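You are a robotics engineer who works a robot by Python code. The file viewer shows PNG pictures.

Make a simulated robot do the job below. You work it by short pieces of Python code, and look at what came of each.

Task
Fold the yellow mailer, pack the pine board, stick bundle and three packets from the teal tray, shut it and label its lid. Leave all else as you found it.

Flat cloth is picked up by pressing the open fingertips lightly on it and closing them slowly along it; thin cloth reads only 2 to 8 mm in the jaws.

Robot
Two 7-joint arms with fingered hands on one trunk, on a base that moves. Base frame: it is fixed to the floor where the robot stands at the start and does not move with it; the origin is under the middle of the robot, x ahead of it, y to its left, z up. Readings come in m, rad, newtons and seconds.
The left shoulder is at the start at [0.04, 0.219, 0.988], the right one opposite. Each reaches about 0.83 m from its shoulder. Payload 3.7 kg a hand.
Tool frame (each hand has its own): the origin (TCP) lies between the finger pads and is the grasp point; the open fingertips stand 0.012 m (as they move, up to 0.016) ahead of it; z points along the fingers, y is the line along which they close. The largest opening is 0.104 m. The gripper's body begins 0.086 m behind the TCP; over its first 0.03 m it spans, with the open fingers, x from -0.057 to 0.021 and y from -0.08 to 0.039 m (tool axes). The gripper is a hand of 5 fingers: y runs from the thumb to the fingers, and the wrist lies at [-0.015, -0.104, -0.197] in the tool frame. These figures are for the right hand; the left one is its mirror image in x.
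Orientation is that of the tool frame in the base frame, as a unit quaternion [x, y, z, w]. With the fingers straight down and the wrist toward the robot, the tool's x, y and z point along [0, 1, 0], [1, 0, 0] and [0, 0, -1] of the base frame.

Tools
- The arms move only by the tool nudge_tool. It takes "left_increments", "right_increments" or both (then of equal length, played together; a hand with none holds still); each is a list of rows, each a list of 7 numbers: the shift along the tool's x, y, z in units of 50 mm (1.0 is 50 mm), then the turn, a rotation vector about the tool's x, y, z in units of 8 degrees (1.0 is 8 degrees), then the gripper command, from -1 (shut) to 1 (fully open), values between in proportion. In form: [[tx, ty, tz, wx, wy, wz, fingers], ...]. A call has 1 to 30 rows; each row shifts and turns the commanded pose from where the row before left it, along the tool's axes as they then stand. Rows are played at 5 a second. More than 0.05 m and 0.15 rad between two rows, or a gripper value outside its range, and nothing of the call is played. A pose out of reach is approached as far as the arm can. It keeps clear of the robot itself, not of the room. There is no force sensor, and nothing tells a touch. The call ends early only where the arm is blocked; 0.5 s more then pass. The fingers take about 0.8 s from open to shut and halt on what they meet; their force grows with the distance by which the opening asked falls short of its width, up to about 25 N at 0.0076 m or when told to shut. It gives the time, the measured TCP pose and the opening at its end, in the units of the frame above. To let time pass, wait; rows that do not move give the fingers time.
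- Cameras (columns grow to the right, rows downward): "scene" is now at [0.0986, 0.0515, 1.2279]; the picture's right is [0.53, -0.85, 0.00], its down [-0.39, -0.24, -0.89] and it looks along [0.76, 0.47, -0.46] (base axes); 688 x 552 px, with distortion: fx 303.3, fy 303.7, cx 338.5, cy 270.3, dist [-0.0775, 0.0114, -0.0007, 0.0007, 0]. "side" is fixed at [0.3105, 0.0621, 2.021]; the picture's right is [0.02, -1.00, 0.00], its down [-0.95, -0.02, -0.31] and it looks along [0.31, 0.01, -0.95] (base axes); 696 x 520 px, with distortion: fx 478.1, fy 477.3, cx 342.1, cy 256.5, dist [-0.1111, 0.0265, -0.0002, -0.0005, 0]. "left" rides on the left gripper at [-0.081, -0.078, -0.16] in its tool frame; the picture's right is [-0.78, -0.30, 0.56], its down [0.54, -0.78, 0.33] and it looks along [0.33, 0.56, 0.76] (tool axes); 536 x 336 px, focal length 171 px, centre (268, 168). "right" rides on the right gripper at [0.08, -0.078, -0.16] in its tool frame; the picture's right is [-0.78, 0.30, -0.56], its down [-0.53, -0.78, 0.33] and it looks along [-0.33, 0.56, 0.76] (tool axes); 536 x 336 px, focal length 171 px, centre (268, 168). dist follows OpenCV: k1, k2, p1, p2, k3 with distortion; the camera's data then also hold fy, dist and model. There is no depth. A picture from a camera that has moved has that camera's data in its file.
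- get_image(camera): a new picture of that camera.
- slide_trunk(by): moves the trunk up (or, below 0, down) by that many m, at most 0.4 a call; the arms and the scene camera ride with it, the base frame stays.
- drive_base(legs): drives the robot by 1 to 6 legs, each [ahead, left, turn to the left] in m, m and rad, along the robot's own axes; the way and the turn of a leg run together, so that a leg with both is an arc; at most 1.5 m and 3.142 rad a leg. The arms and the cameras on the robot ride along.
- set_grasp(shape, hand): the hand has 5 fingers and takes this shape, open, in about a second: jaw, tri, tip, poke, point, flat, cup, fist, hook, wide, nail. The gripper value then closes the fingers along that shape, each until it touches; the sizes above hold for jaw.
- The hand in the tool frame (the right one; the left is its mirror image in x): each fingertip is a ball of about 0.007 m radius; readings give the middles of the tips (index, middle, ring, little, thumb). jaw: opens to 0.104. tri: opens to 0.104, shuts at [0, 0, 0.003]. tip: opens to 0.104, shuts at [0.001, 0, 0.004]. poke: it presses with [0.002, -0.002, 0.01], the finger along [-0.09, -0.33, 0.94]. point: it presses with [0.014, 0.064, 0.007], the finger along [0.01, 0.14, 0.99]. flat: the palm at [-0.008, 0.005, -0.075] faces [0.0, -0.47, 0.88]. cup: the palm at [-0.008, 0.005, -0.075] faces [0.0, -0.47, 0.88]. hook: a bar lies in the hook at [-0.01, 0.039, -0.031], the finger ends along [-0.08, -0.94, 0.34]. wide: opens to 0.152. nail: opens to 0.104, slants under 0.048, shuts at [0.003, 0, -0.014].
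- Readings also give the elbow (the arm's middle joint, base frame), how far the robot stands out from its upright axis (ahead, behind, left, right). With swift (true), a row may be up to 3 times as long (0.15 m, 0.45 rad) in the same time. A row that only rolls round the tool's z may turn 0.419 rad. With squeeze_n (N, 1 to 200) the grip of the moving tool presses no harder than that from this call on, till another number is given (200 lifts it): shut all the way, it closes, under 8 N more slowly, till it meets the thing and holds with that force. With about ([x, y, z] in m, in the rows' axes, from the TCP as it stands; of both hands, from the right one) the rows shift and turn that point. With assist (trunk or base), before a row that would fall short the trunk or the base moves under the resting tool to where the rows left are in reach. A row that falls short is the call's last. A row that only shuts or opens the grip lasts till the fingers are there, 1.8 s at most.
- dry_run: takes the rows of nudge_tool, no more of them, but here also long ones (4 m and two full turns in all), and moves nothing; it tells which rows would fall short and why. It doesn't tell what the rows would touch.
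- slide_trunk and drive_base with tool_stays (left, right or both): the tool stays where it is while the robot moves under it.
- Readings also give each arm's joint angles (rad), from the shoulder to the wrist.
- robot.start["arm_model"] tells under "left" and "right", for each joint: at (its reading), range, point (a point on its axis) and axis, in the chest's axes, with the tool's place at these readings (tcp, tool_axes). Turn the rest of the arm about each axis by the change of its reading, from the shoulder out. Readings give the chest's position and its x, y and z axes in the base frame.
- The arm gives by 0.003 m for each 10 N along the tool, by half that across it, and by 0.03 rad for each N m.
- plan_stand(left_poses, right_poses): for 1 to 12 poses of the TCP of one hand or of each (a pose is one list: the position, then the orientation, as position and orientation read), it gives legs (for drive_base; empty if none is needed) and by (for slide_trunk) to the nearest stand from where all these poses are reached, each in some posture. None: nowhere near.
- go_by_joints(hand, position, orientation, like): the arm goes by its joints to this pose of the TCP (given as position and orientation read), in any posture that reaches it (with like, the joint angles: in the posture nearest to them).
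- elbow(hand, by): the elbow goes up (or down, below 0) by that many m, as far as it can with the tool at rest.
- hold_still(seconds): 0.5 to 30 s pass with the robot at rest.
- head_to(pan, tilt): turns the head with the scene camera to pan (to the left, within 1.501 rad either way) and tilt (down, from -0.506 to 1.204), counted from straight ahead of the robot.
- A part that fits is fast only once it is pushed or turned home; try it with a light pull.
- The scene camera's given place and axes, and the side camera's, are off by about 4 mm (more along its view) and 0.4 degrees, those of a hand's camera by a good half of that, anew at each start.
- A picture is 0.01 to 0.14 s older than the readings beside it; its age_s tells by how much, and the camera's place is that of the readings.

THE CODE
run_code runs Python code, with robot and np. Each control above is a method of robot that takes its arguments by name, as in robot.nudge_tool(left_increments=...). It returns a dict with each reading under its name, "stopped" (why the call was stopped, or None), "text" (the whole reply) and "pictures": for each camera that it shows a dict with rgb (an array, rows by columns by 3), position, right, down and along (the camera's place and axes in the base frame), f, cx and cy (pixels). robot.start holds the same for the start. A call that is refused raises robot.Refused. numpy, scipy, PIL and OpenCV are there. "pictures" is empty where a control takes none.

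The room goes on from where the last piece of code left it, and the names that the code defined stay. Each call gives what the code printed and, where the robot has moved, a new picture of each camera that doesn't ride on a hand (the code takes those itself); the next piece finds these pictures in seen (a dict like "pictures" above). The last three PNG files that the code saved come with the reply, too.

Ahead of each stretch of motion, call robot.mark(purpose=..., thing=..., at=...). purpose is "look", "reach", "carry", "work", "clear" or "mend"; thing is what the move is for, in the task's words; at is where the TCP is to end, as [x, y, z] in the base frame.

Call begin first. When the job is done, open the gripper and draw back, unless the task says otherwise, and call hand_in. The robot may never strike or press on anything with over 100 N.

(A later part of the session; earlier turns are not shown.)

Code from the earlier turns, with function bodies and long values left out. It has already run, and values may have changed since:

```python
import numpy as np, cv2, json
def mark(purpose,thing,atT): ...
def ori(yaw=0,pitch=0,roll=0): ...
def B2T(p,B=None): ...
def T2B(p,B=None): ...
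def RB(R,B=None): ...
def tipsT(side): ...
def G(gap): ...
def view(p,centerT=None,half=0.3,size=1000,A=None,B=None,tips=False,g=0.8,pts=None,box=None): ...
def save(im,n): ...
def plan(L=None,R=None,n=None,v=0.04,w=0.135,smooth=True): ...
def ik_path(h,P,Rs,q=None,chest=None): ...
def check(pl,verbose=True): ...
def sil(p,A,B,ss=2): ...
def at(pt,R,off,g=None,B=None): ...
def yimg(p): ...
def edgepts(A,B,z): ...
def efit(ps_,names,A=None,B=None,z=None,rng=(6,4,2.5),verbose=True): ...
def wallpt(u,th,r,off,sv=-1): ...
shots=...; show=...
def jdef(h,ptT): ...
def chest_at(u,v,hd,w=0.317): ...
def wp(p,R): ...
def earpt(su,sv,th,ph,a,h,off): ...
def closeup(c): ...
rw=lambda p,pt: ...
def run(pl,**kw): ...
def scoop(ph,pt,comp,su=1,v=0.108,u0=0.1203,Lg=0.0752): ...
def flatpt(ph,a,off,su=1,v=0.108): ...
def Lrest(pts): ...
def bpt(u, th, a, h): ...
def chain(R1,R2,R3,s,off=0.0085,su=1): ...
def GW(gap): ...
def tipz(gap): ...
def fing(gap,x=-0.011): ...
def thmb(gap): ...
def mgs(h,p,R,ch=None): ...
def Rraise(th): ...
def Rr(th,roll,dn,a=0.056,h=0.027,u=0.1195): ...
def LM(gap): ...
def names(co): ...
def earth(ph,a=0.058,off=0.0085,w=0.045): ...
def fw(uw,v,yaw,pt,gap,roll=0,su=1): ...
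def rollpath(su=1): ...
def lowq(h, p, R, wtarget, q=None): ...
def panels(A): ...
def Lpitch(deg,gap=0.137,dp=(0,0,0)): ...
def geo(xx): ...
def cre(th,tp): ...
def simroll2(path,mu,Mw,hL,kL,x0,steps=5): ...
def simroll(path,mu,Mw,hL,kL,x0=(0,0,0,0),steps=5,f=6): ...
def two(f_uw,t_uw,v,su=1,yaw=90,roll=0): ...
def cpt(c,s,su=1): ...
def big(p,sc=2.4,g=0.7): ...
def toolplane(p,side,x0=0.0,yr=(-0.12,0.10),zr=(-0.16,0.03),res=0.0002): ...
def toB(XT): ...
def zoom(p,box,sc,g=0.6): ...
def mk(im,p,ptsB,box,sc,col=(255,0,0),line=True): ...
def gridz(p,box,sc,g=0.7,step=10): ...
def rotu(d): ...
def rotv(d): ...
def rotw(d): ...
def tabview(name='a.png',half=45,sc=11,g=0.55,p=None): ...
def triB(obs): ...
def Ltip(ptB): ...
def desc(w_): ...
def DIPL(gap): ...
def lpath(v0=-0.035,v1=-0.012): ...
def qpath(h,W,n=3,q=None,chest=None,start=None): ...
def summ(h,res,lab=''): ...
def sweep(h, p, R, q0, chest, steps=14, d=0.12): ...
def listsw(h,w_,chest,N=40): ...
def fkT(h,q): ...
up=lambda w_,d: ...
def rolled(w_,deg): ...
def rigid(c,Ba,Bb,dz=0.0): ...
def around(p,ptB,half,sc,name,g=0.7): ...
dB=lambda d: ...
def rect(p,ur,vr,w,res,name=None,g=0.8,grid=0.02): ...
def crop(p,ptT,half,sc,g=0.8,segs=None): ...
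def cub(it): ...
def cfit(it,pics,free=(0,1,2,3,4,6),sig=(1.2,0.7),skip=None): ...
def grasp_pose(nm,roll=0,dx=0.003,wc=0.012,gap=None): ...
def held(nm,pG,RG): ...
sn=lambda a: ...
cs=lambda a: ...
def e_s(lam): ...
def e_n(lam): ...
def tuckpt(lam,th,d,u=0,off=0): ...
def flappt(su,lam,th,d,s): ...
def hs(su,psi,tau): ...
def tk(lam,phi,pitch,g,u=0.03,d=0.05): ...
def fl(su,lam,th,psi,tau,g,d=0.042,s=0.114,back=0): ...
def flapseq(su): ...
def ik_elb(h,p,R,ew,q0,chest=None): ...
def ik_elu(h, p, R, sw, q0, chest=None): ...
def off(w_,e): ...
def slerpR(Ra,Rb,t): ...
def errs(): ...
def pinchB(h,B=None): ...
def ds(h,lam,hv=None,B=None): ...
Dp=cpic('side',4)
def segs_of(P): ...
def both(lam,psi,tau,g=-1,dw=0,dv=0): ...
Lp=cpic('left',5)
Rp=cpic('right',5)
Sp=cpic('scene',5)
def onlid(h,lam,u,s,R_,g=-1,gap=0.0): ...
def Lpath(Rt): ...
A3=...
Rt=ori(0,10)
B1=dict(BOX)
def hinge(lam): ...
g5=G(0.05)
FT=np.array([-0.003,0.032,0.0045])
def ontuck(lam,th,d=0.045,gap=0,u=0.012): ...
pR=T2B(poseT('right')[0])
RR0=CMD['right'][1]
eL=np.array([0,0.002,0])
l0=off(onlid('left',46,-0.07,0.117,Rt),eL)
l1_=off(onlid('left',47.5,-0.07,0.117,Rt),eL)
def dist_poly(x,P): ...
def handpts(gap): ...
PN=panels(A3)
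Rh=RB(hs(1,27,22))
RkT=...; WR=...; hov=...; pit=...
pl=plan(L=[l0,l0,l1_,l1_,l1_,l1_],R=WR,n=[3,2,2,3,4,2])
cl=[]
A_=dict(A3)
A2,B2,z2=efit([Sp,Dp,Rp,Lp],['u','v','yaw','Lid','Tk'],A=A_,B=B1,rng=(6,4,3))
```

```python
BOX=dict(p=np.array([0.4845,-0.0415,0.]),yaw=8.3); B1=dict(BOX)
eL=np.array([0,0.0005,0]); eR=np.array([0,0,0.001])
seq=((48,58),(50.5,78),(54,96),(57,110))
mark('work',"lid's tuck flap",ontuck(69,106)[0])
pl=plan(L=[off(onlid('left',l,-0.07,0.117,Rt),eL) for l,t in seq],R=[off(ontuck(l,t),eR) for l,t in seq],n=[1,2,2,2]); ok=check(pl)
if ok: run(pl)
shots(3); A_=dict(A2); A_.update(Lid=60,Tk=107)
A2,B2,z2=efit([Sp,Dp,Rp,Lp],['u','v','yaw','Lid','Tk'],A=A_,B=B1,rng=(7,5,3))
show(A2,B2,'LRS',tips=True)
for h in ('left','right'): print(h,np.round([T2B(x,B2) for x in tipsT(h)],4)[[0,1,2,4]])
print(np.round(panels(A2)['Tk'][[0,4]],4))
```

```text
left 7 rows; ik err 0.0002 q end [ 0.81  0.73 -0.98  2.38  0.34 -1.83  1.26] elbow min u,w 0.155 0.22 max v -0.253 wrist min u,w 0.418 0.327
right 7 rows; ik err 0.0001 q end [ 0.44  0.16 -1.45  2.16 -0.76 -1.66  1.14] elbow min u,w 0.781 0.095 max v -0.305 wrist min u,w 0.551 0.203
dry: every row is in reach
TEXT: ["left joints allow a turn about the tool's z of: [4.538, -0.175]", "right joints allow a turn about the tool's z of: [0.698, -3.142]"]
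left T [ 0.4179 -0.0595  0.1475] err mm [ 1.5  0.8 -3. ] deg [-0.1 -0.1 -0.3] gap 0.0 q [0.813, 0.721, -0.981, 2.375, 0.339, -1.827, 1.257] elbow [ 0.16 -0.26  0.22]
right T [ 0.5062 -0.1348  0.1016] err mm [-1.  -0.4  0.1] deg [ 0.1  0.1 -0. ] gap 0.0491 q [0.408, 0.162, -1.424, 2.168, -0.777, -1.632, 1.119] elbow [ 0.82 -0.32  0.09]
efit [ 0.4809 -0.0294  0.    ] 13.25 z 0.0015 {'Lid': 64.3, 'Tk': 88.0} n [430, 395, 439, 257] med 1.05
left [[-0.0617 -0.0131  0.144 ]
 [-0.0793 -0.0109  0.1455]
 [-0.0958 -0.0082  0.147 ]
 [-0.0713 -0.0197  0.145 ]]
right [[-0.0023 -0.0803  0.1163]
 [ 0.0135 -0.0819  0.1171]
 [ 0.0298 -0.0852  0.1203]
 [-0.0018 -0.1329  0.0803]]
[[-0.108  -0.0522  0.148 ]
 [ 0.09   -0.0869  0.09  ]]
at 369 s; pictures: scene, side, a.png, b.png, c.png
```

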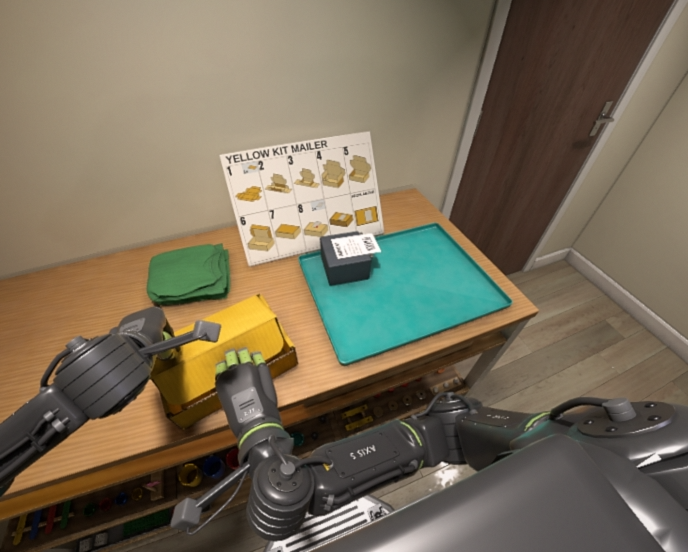

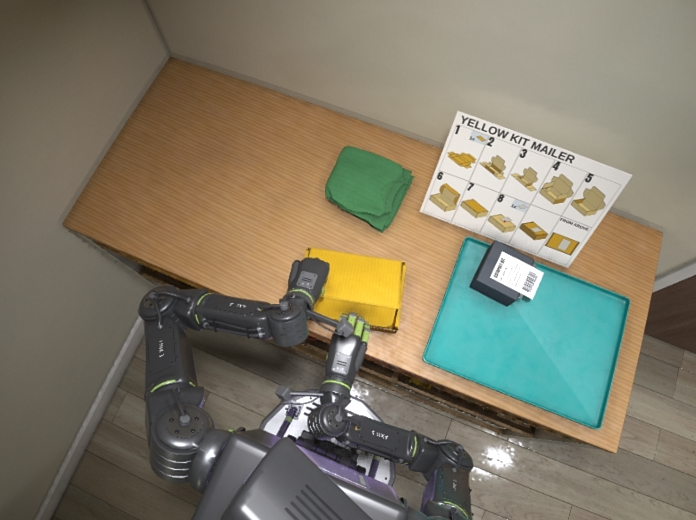

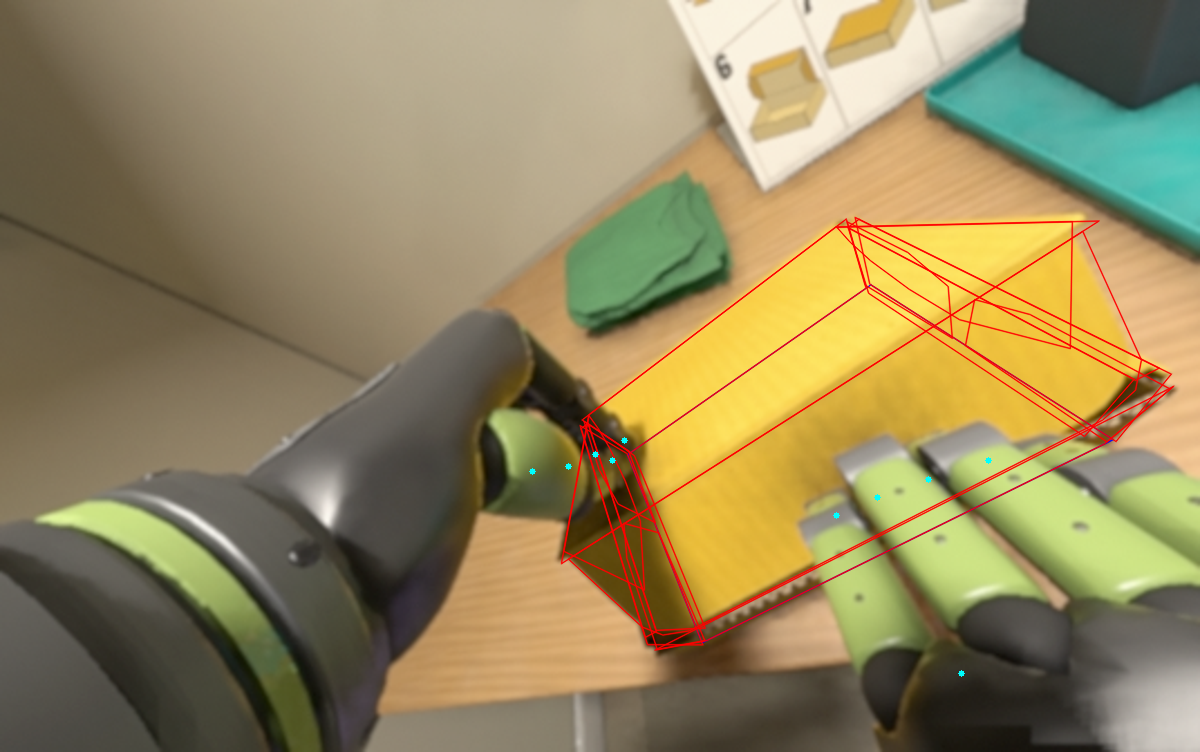

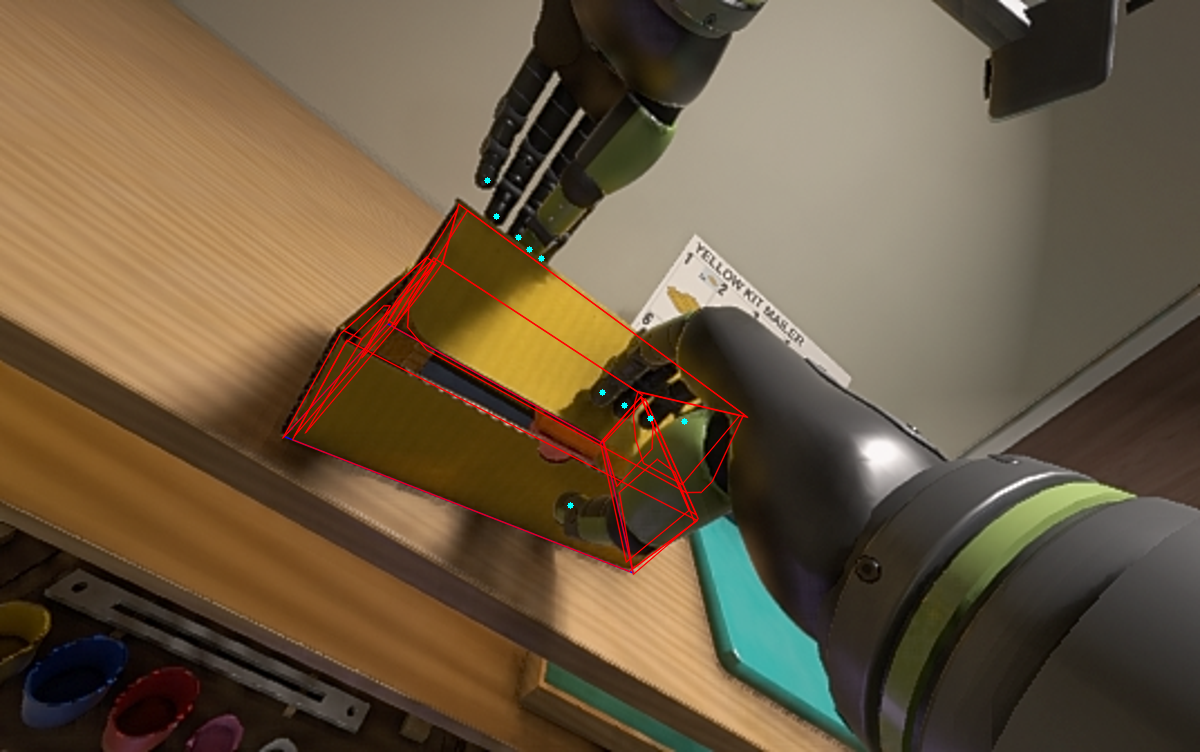

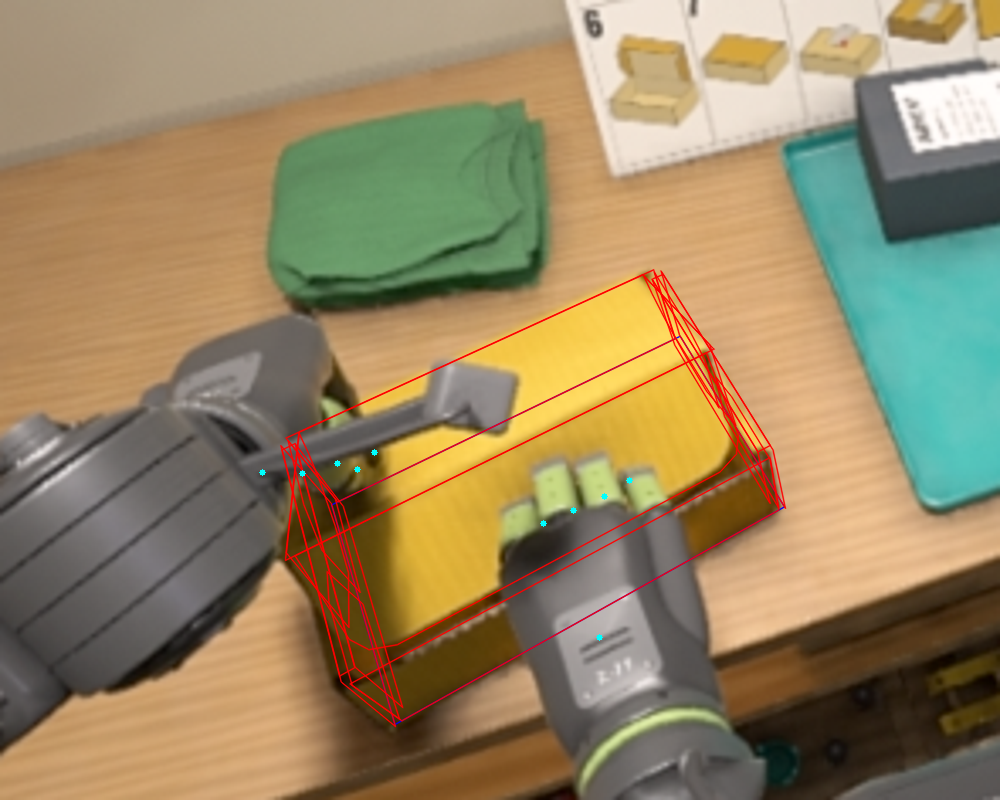

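```python
A3,B3,z3=efit([Sp,Dp,Rp],['u','v','yaw','Lid','Tk','Bk','F'],A=A2,B=B2,rng=(4,3,2))
A4,B4,z4=efit([Sp,Dp,Rp],['u','v','yaw','Lid','Tk'],A=A2,B=B2,rng=(4,3,2))
BOX=dict(B4); B1=dict(BOX); lam=A4['Lid']+A4['Bk']-90; print(lam)
def hinge(lam): return np.array([0,0.083,0.0747])
def straddle(lam,u=0.005,s=0.085,tg=0.0,fg=0.0,fw_=0.063):
    Th=hinge(lam)+s*e_s(lam)-e_n(lam)*(0.0085+tg); F=np.array([0,0.0912+fg,fw_]); d=F-Th; L=np.linalg.norm(d)
    R_=ori(0,np.degrees(np.arctan2(d[2],d[1])))
    return at((F+Th)/2+[u,0,0],R_,np.array([0,0,0.003]),GW(L-0.014))
def thumb_at(lam,u,s,tg,pitch,gap):
    Th=hinge(lam)+s*e_s(lam)-e_n(lam)*(0.0085+tg)+[u,0,0]
    return at(Th,ori(0,pitch),np.array([0,-gap/2-0.007,0.003]),GW(gap))
WL=[thumb_at(lam,-0.05,0.108,0.004,-4,0.035),thumb_at(lam,-0.005,0.088,0.003,-24,0.098),straddle(lam,tg=0.001,fg=0.003)]
for w_ in WL: print(np.round(T2B(w_[0]),3),round((w_[2]+1)/2*0.152,3))
pl=plan(L=WL,n=[3,3,3]); ok=check(pl)
for P,R_,g_ in zip(pl['left']['P'],pl['left']['R'],pl['left']['g']):
    y=(g_+1)/2*0.076+0.007; print(np.round(T2B(P+R_@np.array([0.011,y,0.004])),3),np.round((T2B(P+R_@np.array([0,-y,0.003]))-hinge(lam))@-e_n(lam)-0.0085,4))
```

```text
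efit [ 0.4793 -0.0305  0.    ] 13.5 z 0.0015 {'Lid': 65.4, 'Tk': 78.9, 'Bk': 85.8, 'F': 88.0} n [360, 244, 389] med 0.52
efit [ 0.4791 -0.0299  0.    ] 13.6 z 0.0015 {'Lid': 64.3, 'Tk': 79.8} n [351, 245, 407] med 0.58
61.09057335591419
[-0.05   0.019  0.139] 0.035
[-0.005  0.064  0.107] 0.098
[0.005 0.055 0.096] 0.087
left 9 rows; ik err 0.0002 q end [ 1.06  0.29 -0.86  1.25  0.91 -1.87  0.92] elbow min u,w 0.156 0.22 max v -0.174 wrist min u,w 0.422 0.316
dry: every row is in reach
[-0.078 -0.006  0.148] 0.0038
[-0.074  0.009  0.146] 0.0041
[-0.068  0.026  0.141] 0.0038
[-0.061  0.043  0.133] 0.004
[-0.047  0.071  0.119] 0.0035
[-0.028  0.098  0.099] 0.0031
[-0.016  0.113  0.081] 0.003
[-0.011  0.108  0.073] 0.0018
[-0.007  0.102  0.066] 0.001
[-0.006  0.094  0.062] 0.001
at 369 s; pictures: scene, side
```

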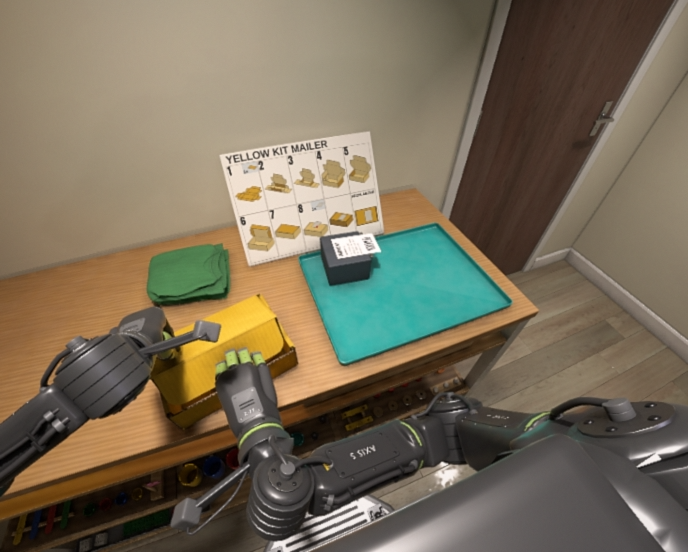

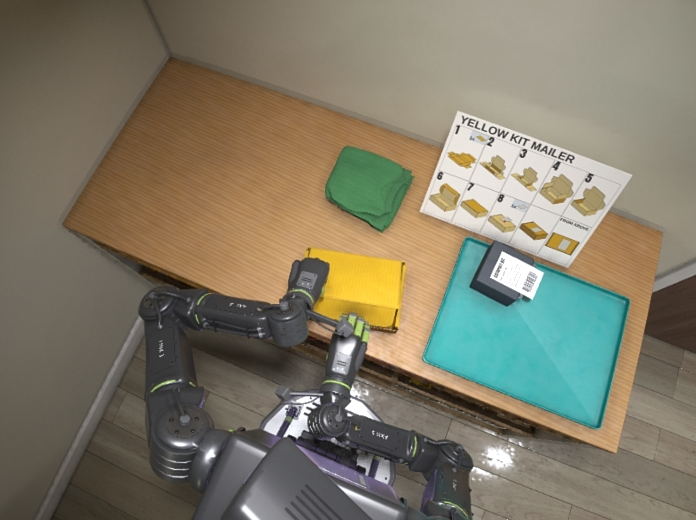

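```python
mark('reach','back wall and lid of the mailer',WL[-1][0])
run(pl,squeeze_n=25)
shots(3); A_=dict(A4); A_['Tk']=86
A2,B2,z2=efit([Sp,Dp,Rp,Lp],['u','v','yaw','Lid','Tk'],A=A_,B=B1,rng=(5,4,3))
show(A2,B2,'LRS',tips=True)
for h in ('left','right'): print(h,np.round([T2B(x,B2) for x in tipsT(h)],4)[[0,1,2,4]])
print(np.round(panels(A2)['Tk'][[0,4]],4))
```

```text
TEXT: ["left joints allow a turn about the tool's z of: [1.745, -1.047]"]
left T [0.4718 0.0262 0.0935] err mm [ 1.   1.  -2.4] deg [-0.1 -0.1 -0.3] gap 0.0884 q [1.045, 0.272, -0.834, 1.258, 0.878, -1.881, 0.915] elbow [ 0.28 -0.18  0.24]
efit [ 0.4792 -0.0284  0.    ] 12.45 z 0.0015 {'Lid': 64.9, 'Tk': 78.6} n [431, 463, 454, 203] med 1.05
left [[ 0.0105  0.0895  0.0608]
 [-0.0076  0.0905  0.0632]
 [-0.024   0.0909  0.0659]
 [ 0.0058  0.0105  0.1228]]
right [[-0.0006 -0.0834  0.115 ]
 [ 0.0161 -0.0835  0.1167]
 [ 0.0326 -0.0866  0.1199]
 [ 0.0017 -0.1349  0.0801]]
[[-0.108  -0.053   0.1465]
 [ 0.09   -0.0961  0.0944]]
at 372 s; pictures: scene, side, a.png, b.png, c.png
```

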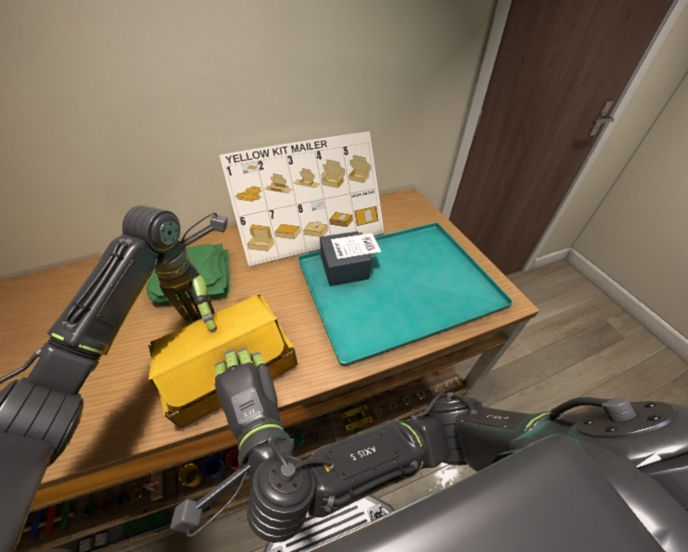

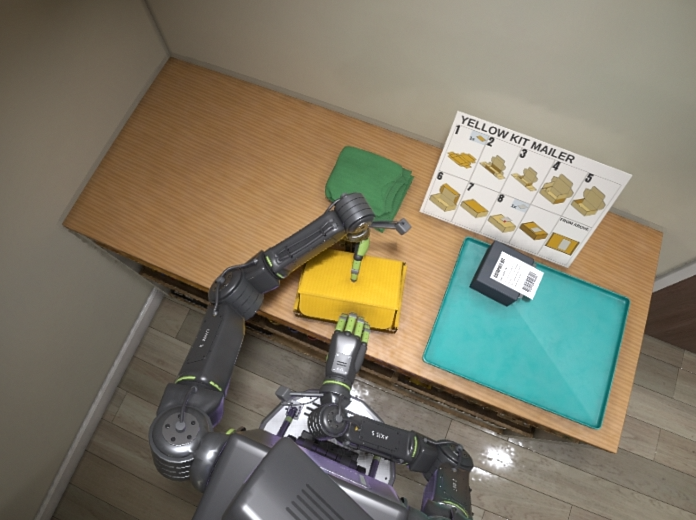

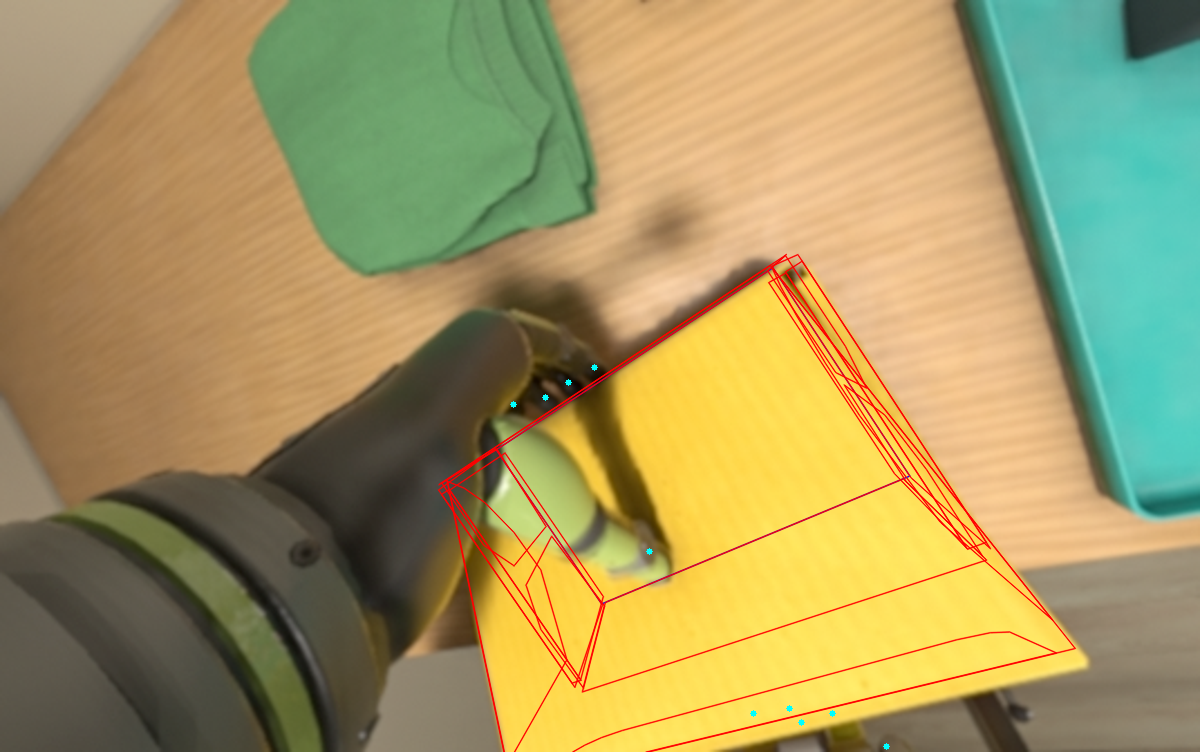

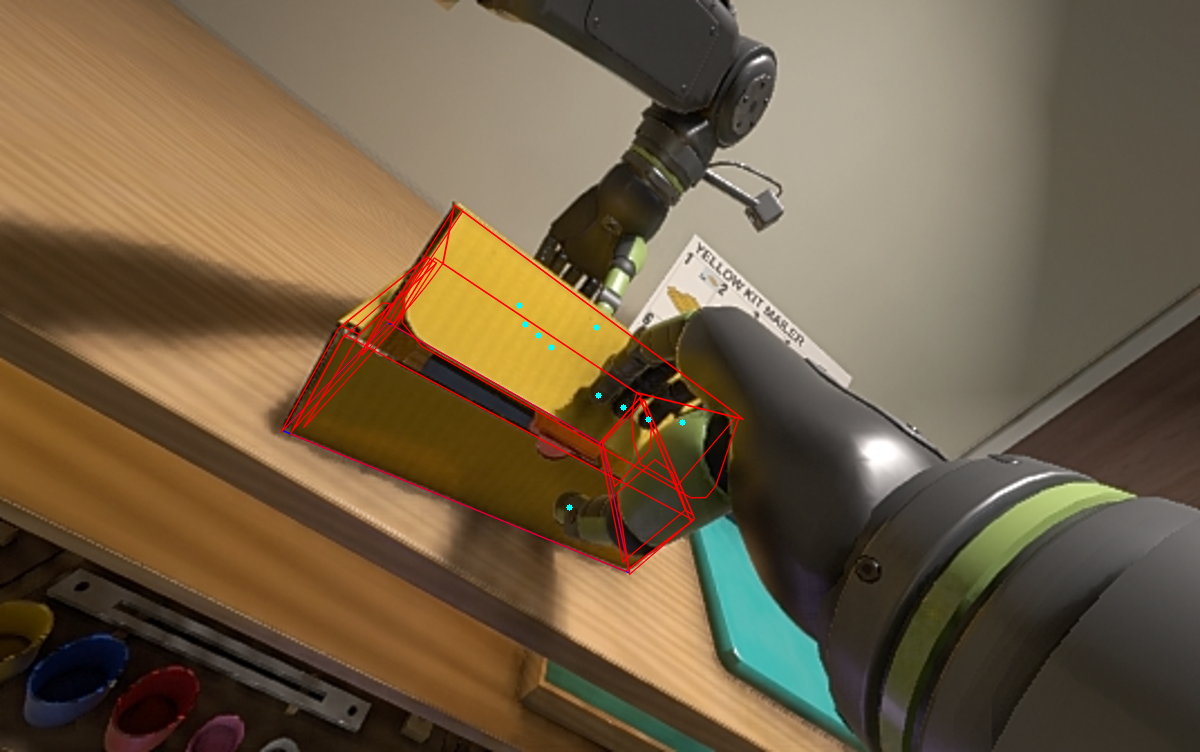

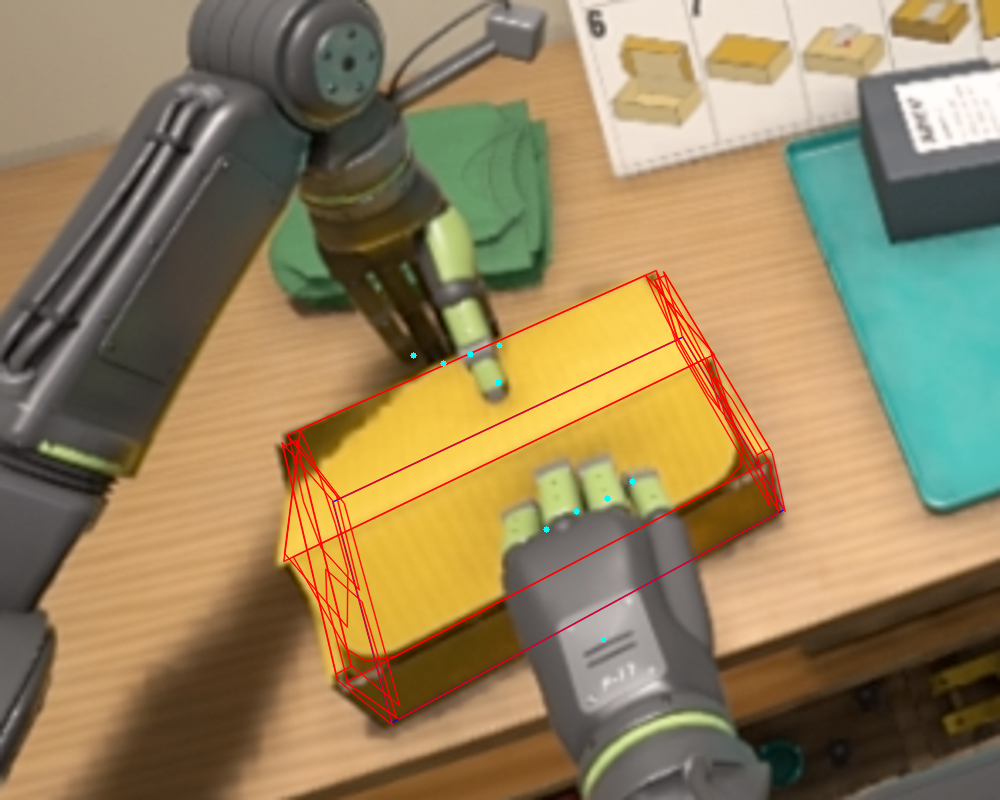

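```python
BOX=dict(p=np.array([0.479,-0.030,0.]),yaw=13.3); B1=dict(BOX)
print(np.round([T2B(x) for x in tipsT('right')],4)[:3],np.round([T2B(x) for x in tipsT('left')],4))
mark('work',"lid's tuck flap",ontuck(69,102,d=0.042,u=0.003)[0])
pl=plan(R=[ontuck(61.5,106,d=0.045,u=0.003)],n=[3]); ok=check(pl)
if ok: run(pl)
shots(3); A_=dict(A2); A_.update(Lid=64.5,Tk=103)
A2,B2,z2=efit([Sp,Dp,Rp],['u','v','yaw','Lid','Tk'],A=A_,B=B1,rng=(4,3,2))
show(A2,B2,'RS',tips=True); save(view(Dp,half=0.2,g=0.6),'c.png')
for h in ('left','right'): print(h,np.round([T2B(x,B2) for x in tipsT(h)],4)[[0,1,2,4]])
print(np.round(panels(A2)['Tk'][[0,4]],4))
```

```text
[[-0.0012 -0.0819  0.115 ]
 [ 0.0155 -0.0822  0.1167]
 [ 0.0319 -0.0855  0.1199]] [[ 0.0124  0.0909  0.0608]
 [-0.0056  0.0922  0.0632]
 [-0.022   0.0928  0.0659]
 [-0.0359  0.1001  0.0757]
 [ 0.0065  0.012   0.1228]]
right 3 rows; ik err 0.0001 q end [ 0.44  0.21 -1.43  2.16 -0.71 -1.53  1.14] elbow min u,w 0.822 0.09 max v -0.312 wrist min u,w 0.551 0.193
dry: every row is in reach
TEXT: ["right joints allow a turn about the tool's z of: [0.873, -3.84]"]
right T [ 0.5042 -0.1268  0.0921] err mm [2.2 0.6 0.2] deg [ 0.2  0.4 -0.1] gap 0.0496 q [0.426, 0.218, -1.419, 2.164, -0.721, -1.522, 1.138] elbow [ 0.84 -0.32  0.1 ]
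efit [ 0.4784 -0.0288  0.    ] 12.83 z 0.0015 {'Lid': 66.1, 'Tk': 93.3} n [332, 311, 329] med 0.63
left [[ 0.0092  0.0941  0.0604]
 [-0.0082  0.0924  0.0606]
 [-0.0257  0.0963  0.0638]
 [ 0.0038  0.0123  0.1225]]
right [[-0.0031 -0.0721  0.1076]
 [ 0.0139 -0.0737  0.1077]
 [ 0.0305 -0.0755  0.1108]
 [ 0.0033 -0.1258  0.0708]]
[[-0.108  -0.0545  0.1437]
 [ 0.09   -0.0817  0.0818]]
at 373 s; pictures: scene, side, a.png, b.png, c.png
```

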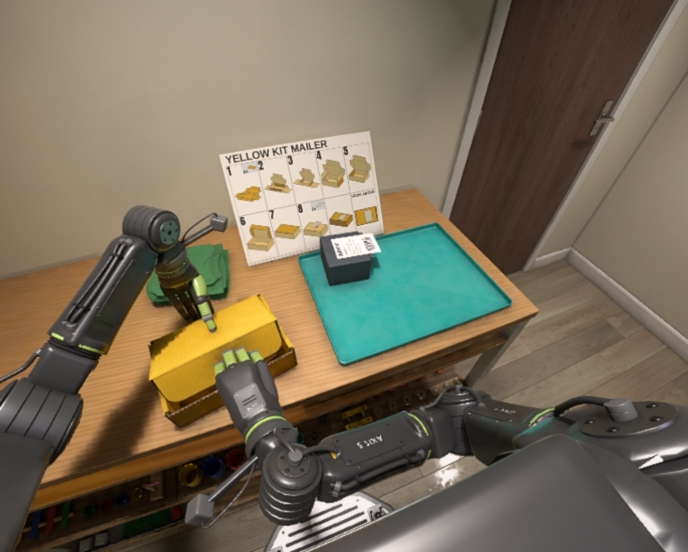

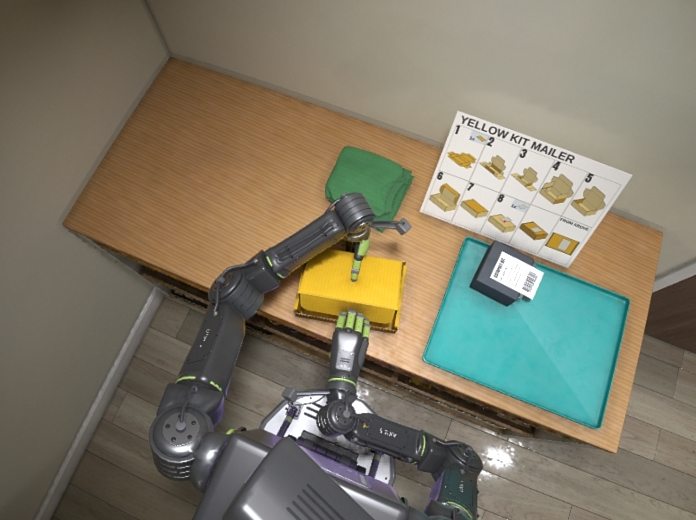

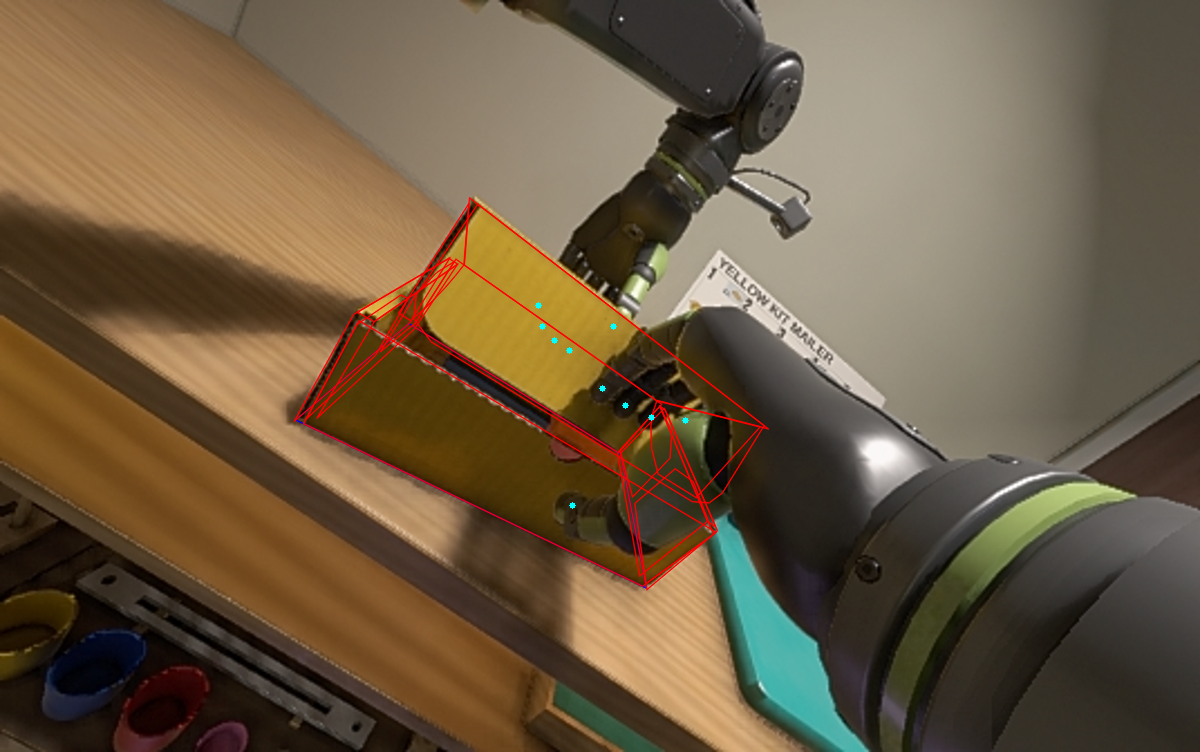

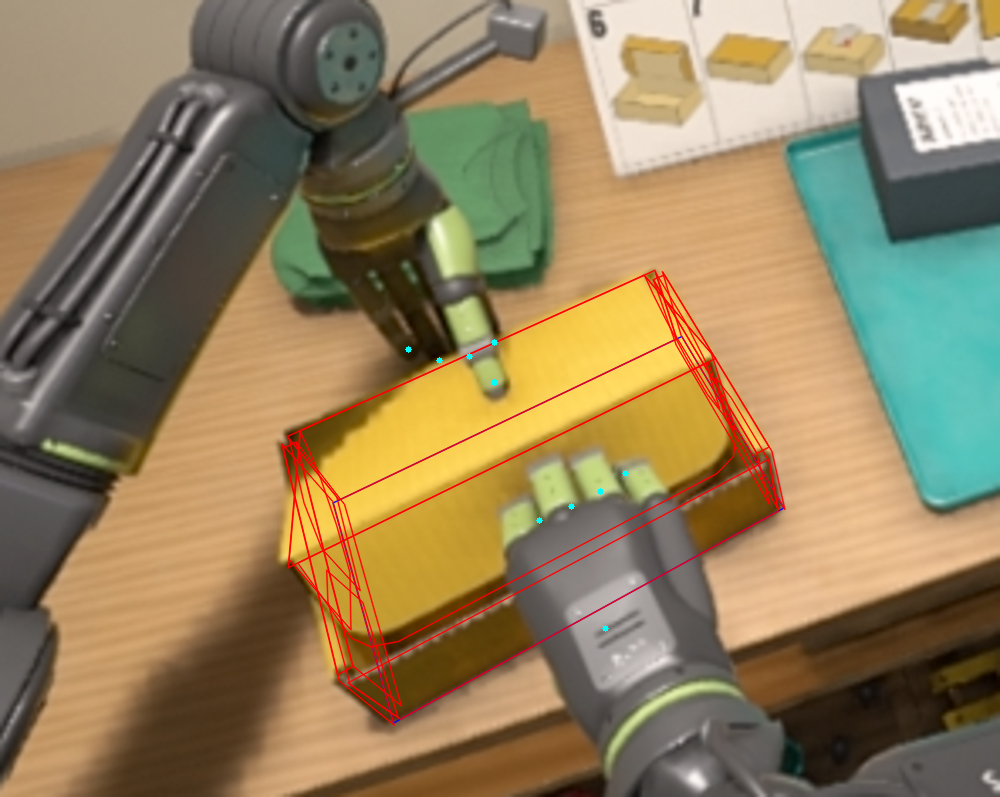

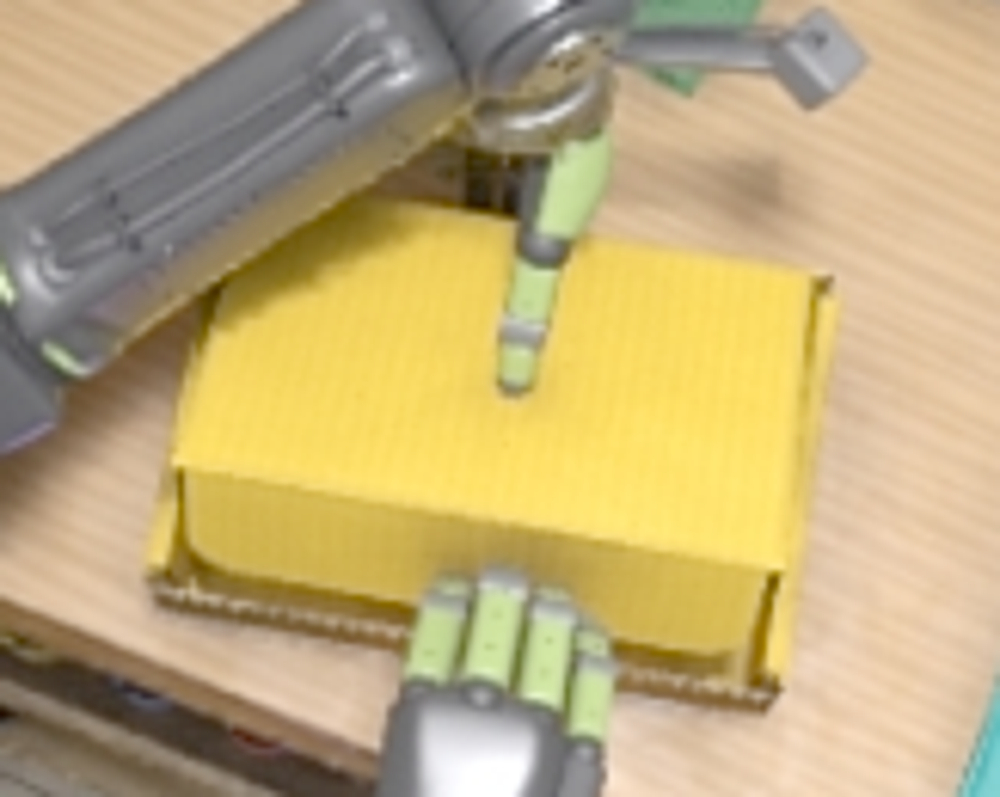

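```python
eL=np.array([0,0.0,-0.0015])
WL=[off(straddle(l,fg=0.001),eL) for l in (66,71)]
WR=[ontuck(66,104,d=0.043,u=0.003),ontuck(71,101,d=0.037,u=0.003)]
print([np.round(T2B(w_[0]+w_[1]@FT),4) for w_ in WR])
pl=plan(L=WL,R=WR,n=[2,2]); ok=check(pl)
if ok: run(pl)
shots(3); A_=dict(A2); A_.update(Lid=74,Tk=99)
A2,B2,z2=efit([Sp,Dp,Rp],['u','v','yaw','Lid'],A=A_,B=B1,rng=(5,3,2))
save(gridz(Rp,(110,60,370,290),5,g=0.6),'a.png'); save(view(Sp,half=0.2,g=0.6),'b.png'); save(view(Dp,half=0.2,g=0.6),'c.png')
for h in ('left','right'): print(h,np.round([T2B(x,B2) for x in tipsT(h)],4)[[0,1,2,4]])
print(np.round(panels(A2)['Tk'][[0,4]],4))
```

```text
[array([ 0.003 , -0.0744,  0.0969]), array([ 0.003 , -0.0771,  0.0897])]
left 4 rows; ik err 0.0001 q end [ 0.98  0.33 -0.85  1.46  0.78 -1.85  0.99] elbow min u,w 0.269 0.223 max v -0.174 wrist min u,w 0.448 0.314
right 4 rows; ik err 0.0002 q end [ 0.4   0.22 -1.45  2.13 -0.75 -1.5   1.18] elbow min u,w 0.839 0.093 max v -0.316 wrist min u,w 0.562 0.177
dry: every row is in reach
TEXT: ["left joints allow a turn about the tool's z of: [1.92, -1.396]", "right joints allow a turn about the tool's z of: [0.873, -3.665]"]
left T [0.4737 0.0194 0.0912] err mm [ 1.4 -0.7  0.4] deg [-0.1 -0.4  0.2] gap 0.0875 q [1.002, 0.332, -0.88, 1.447, 0.813, -1.834, 1.011] elbow [ 0.26 -0.19  0.23]
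right T [ 0.5041 -0.1335  0.0744] err mm [ 0.7 -0.4 -0.6] deg [ 0.1  0.2 -0.2] gap 0.049 q [0.396, 0.236, -1.443, 2.133, -0.759, -1.491, 1.182] elbow [ 0.85 -0.33  0.09]
efit [ 0.4781 -0.0296  0.    ] 12.28 z 0.0015 {'Lid': 72.7} n [380, 294, 309] med 0.59
left [[ 0.0112  0.0902  0.0629]
 [-0.0051  0.0907  0.0639]
 [-0.0225  0.0925  0.0664]
 [ 0.0067  0.0028  0.1129]]
right [[-0.0035 -0.0779  0.0898]
 [ 0.0136 -0.0786  0.0886]
 [ 0.0301 -0.081   0.0931]
 [ 0.0035 -0.1316  0.0531]]
[[-0.108  -0.0617  0.1272]
 [ 0.09   -0.0751  0.061 ]]
at 374 s; pictures: scene, side, a.png, b.png, c.png
```

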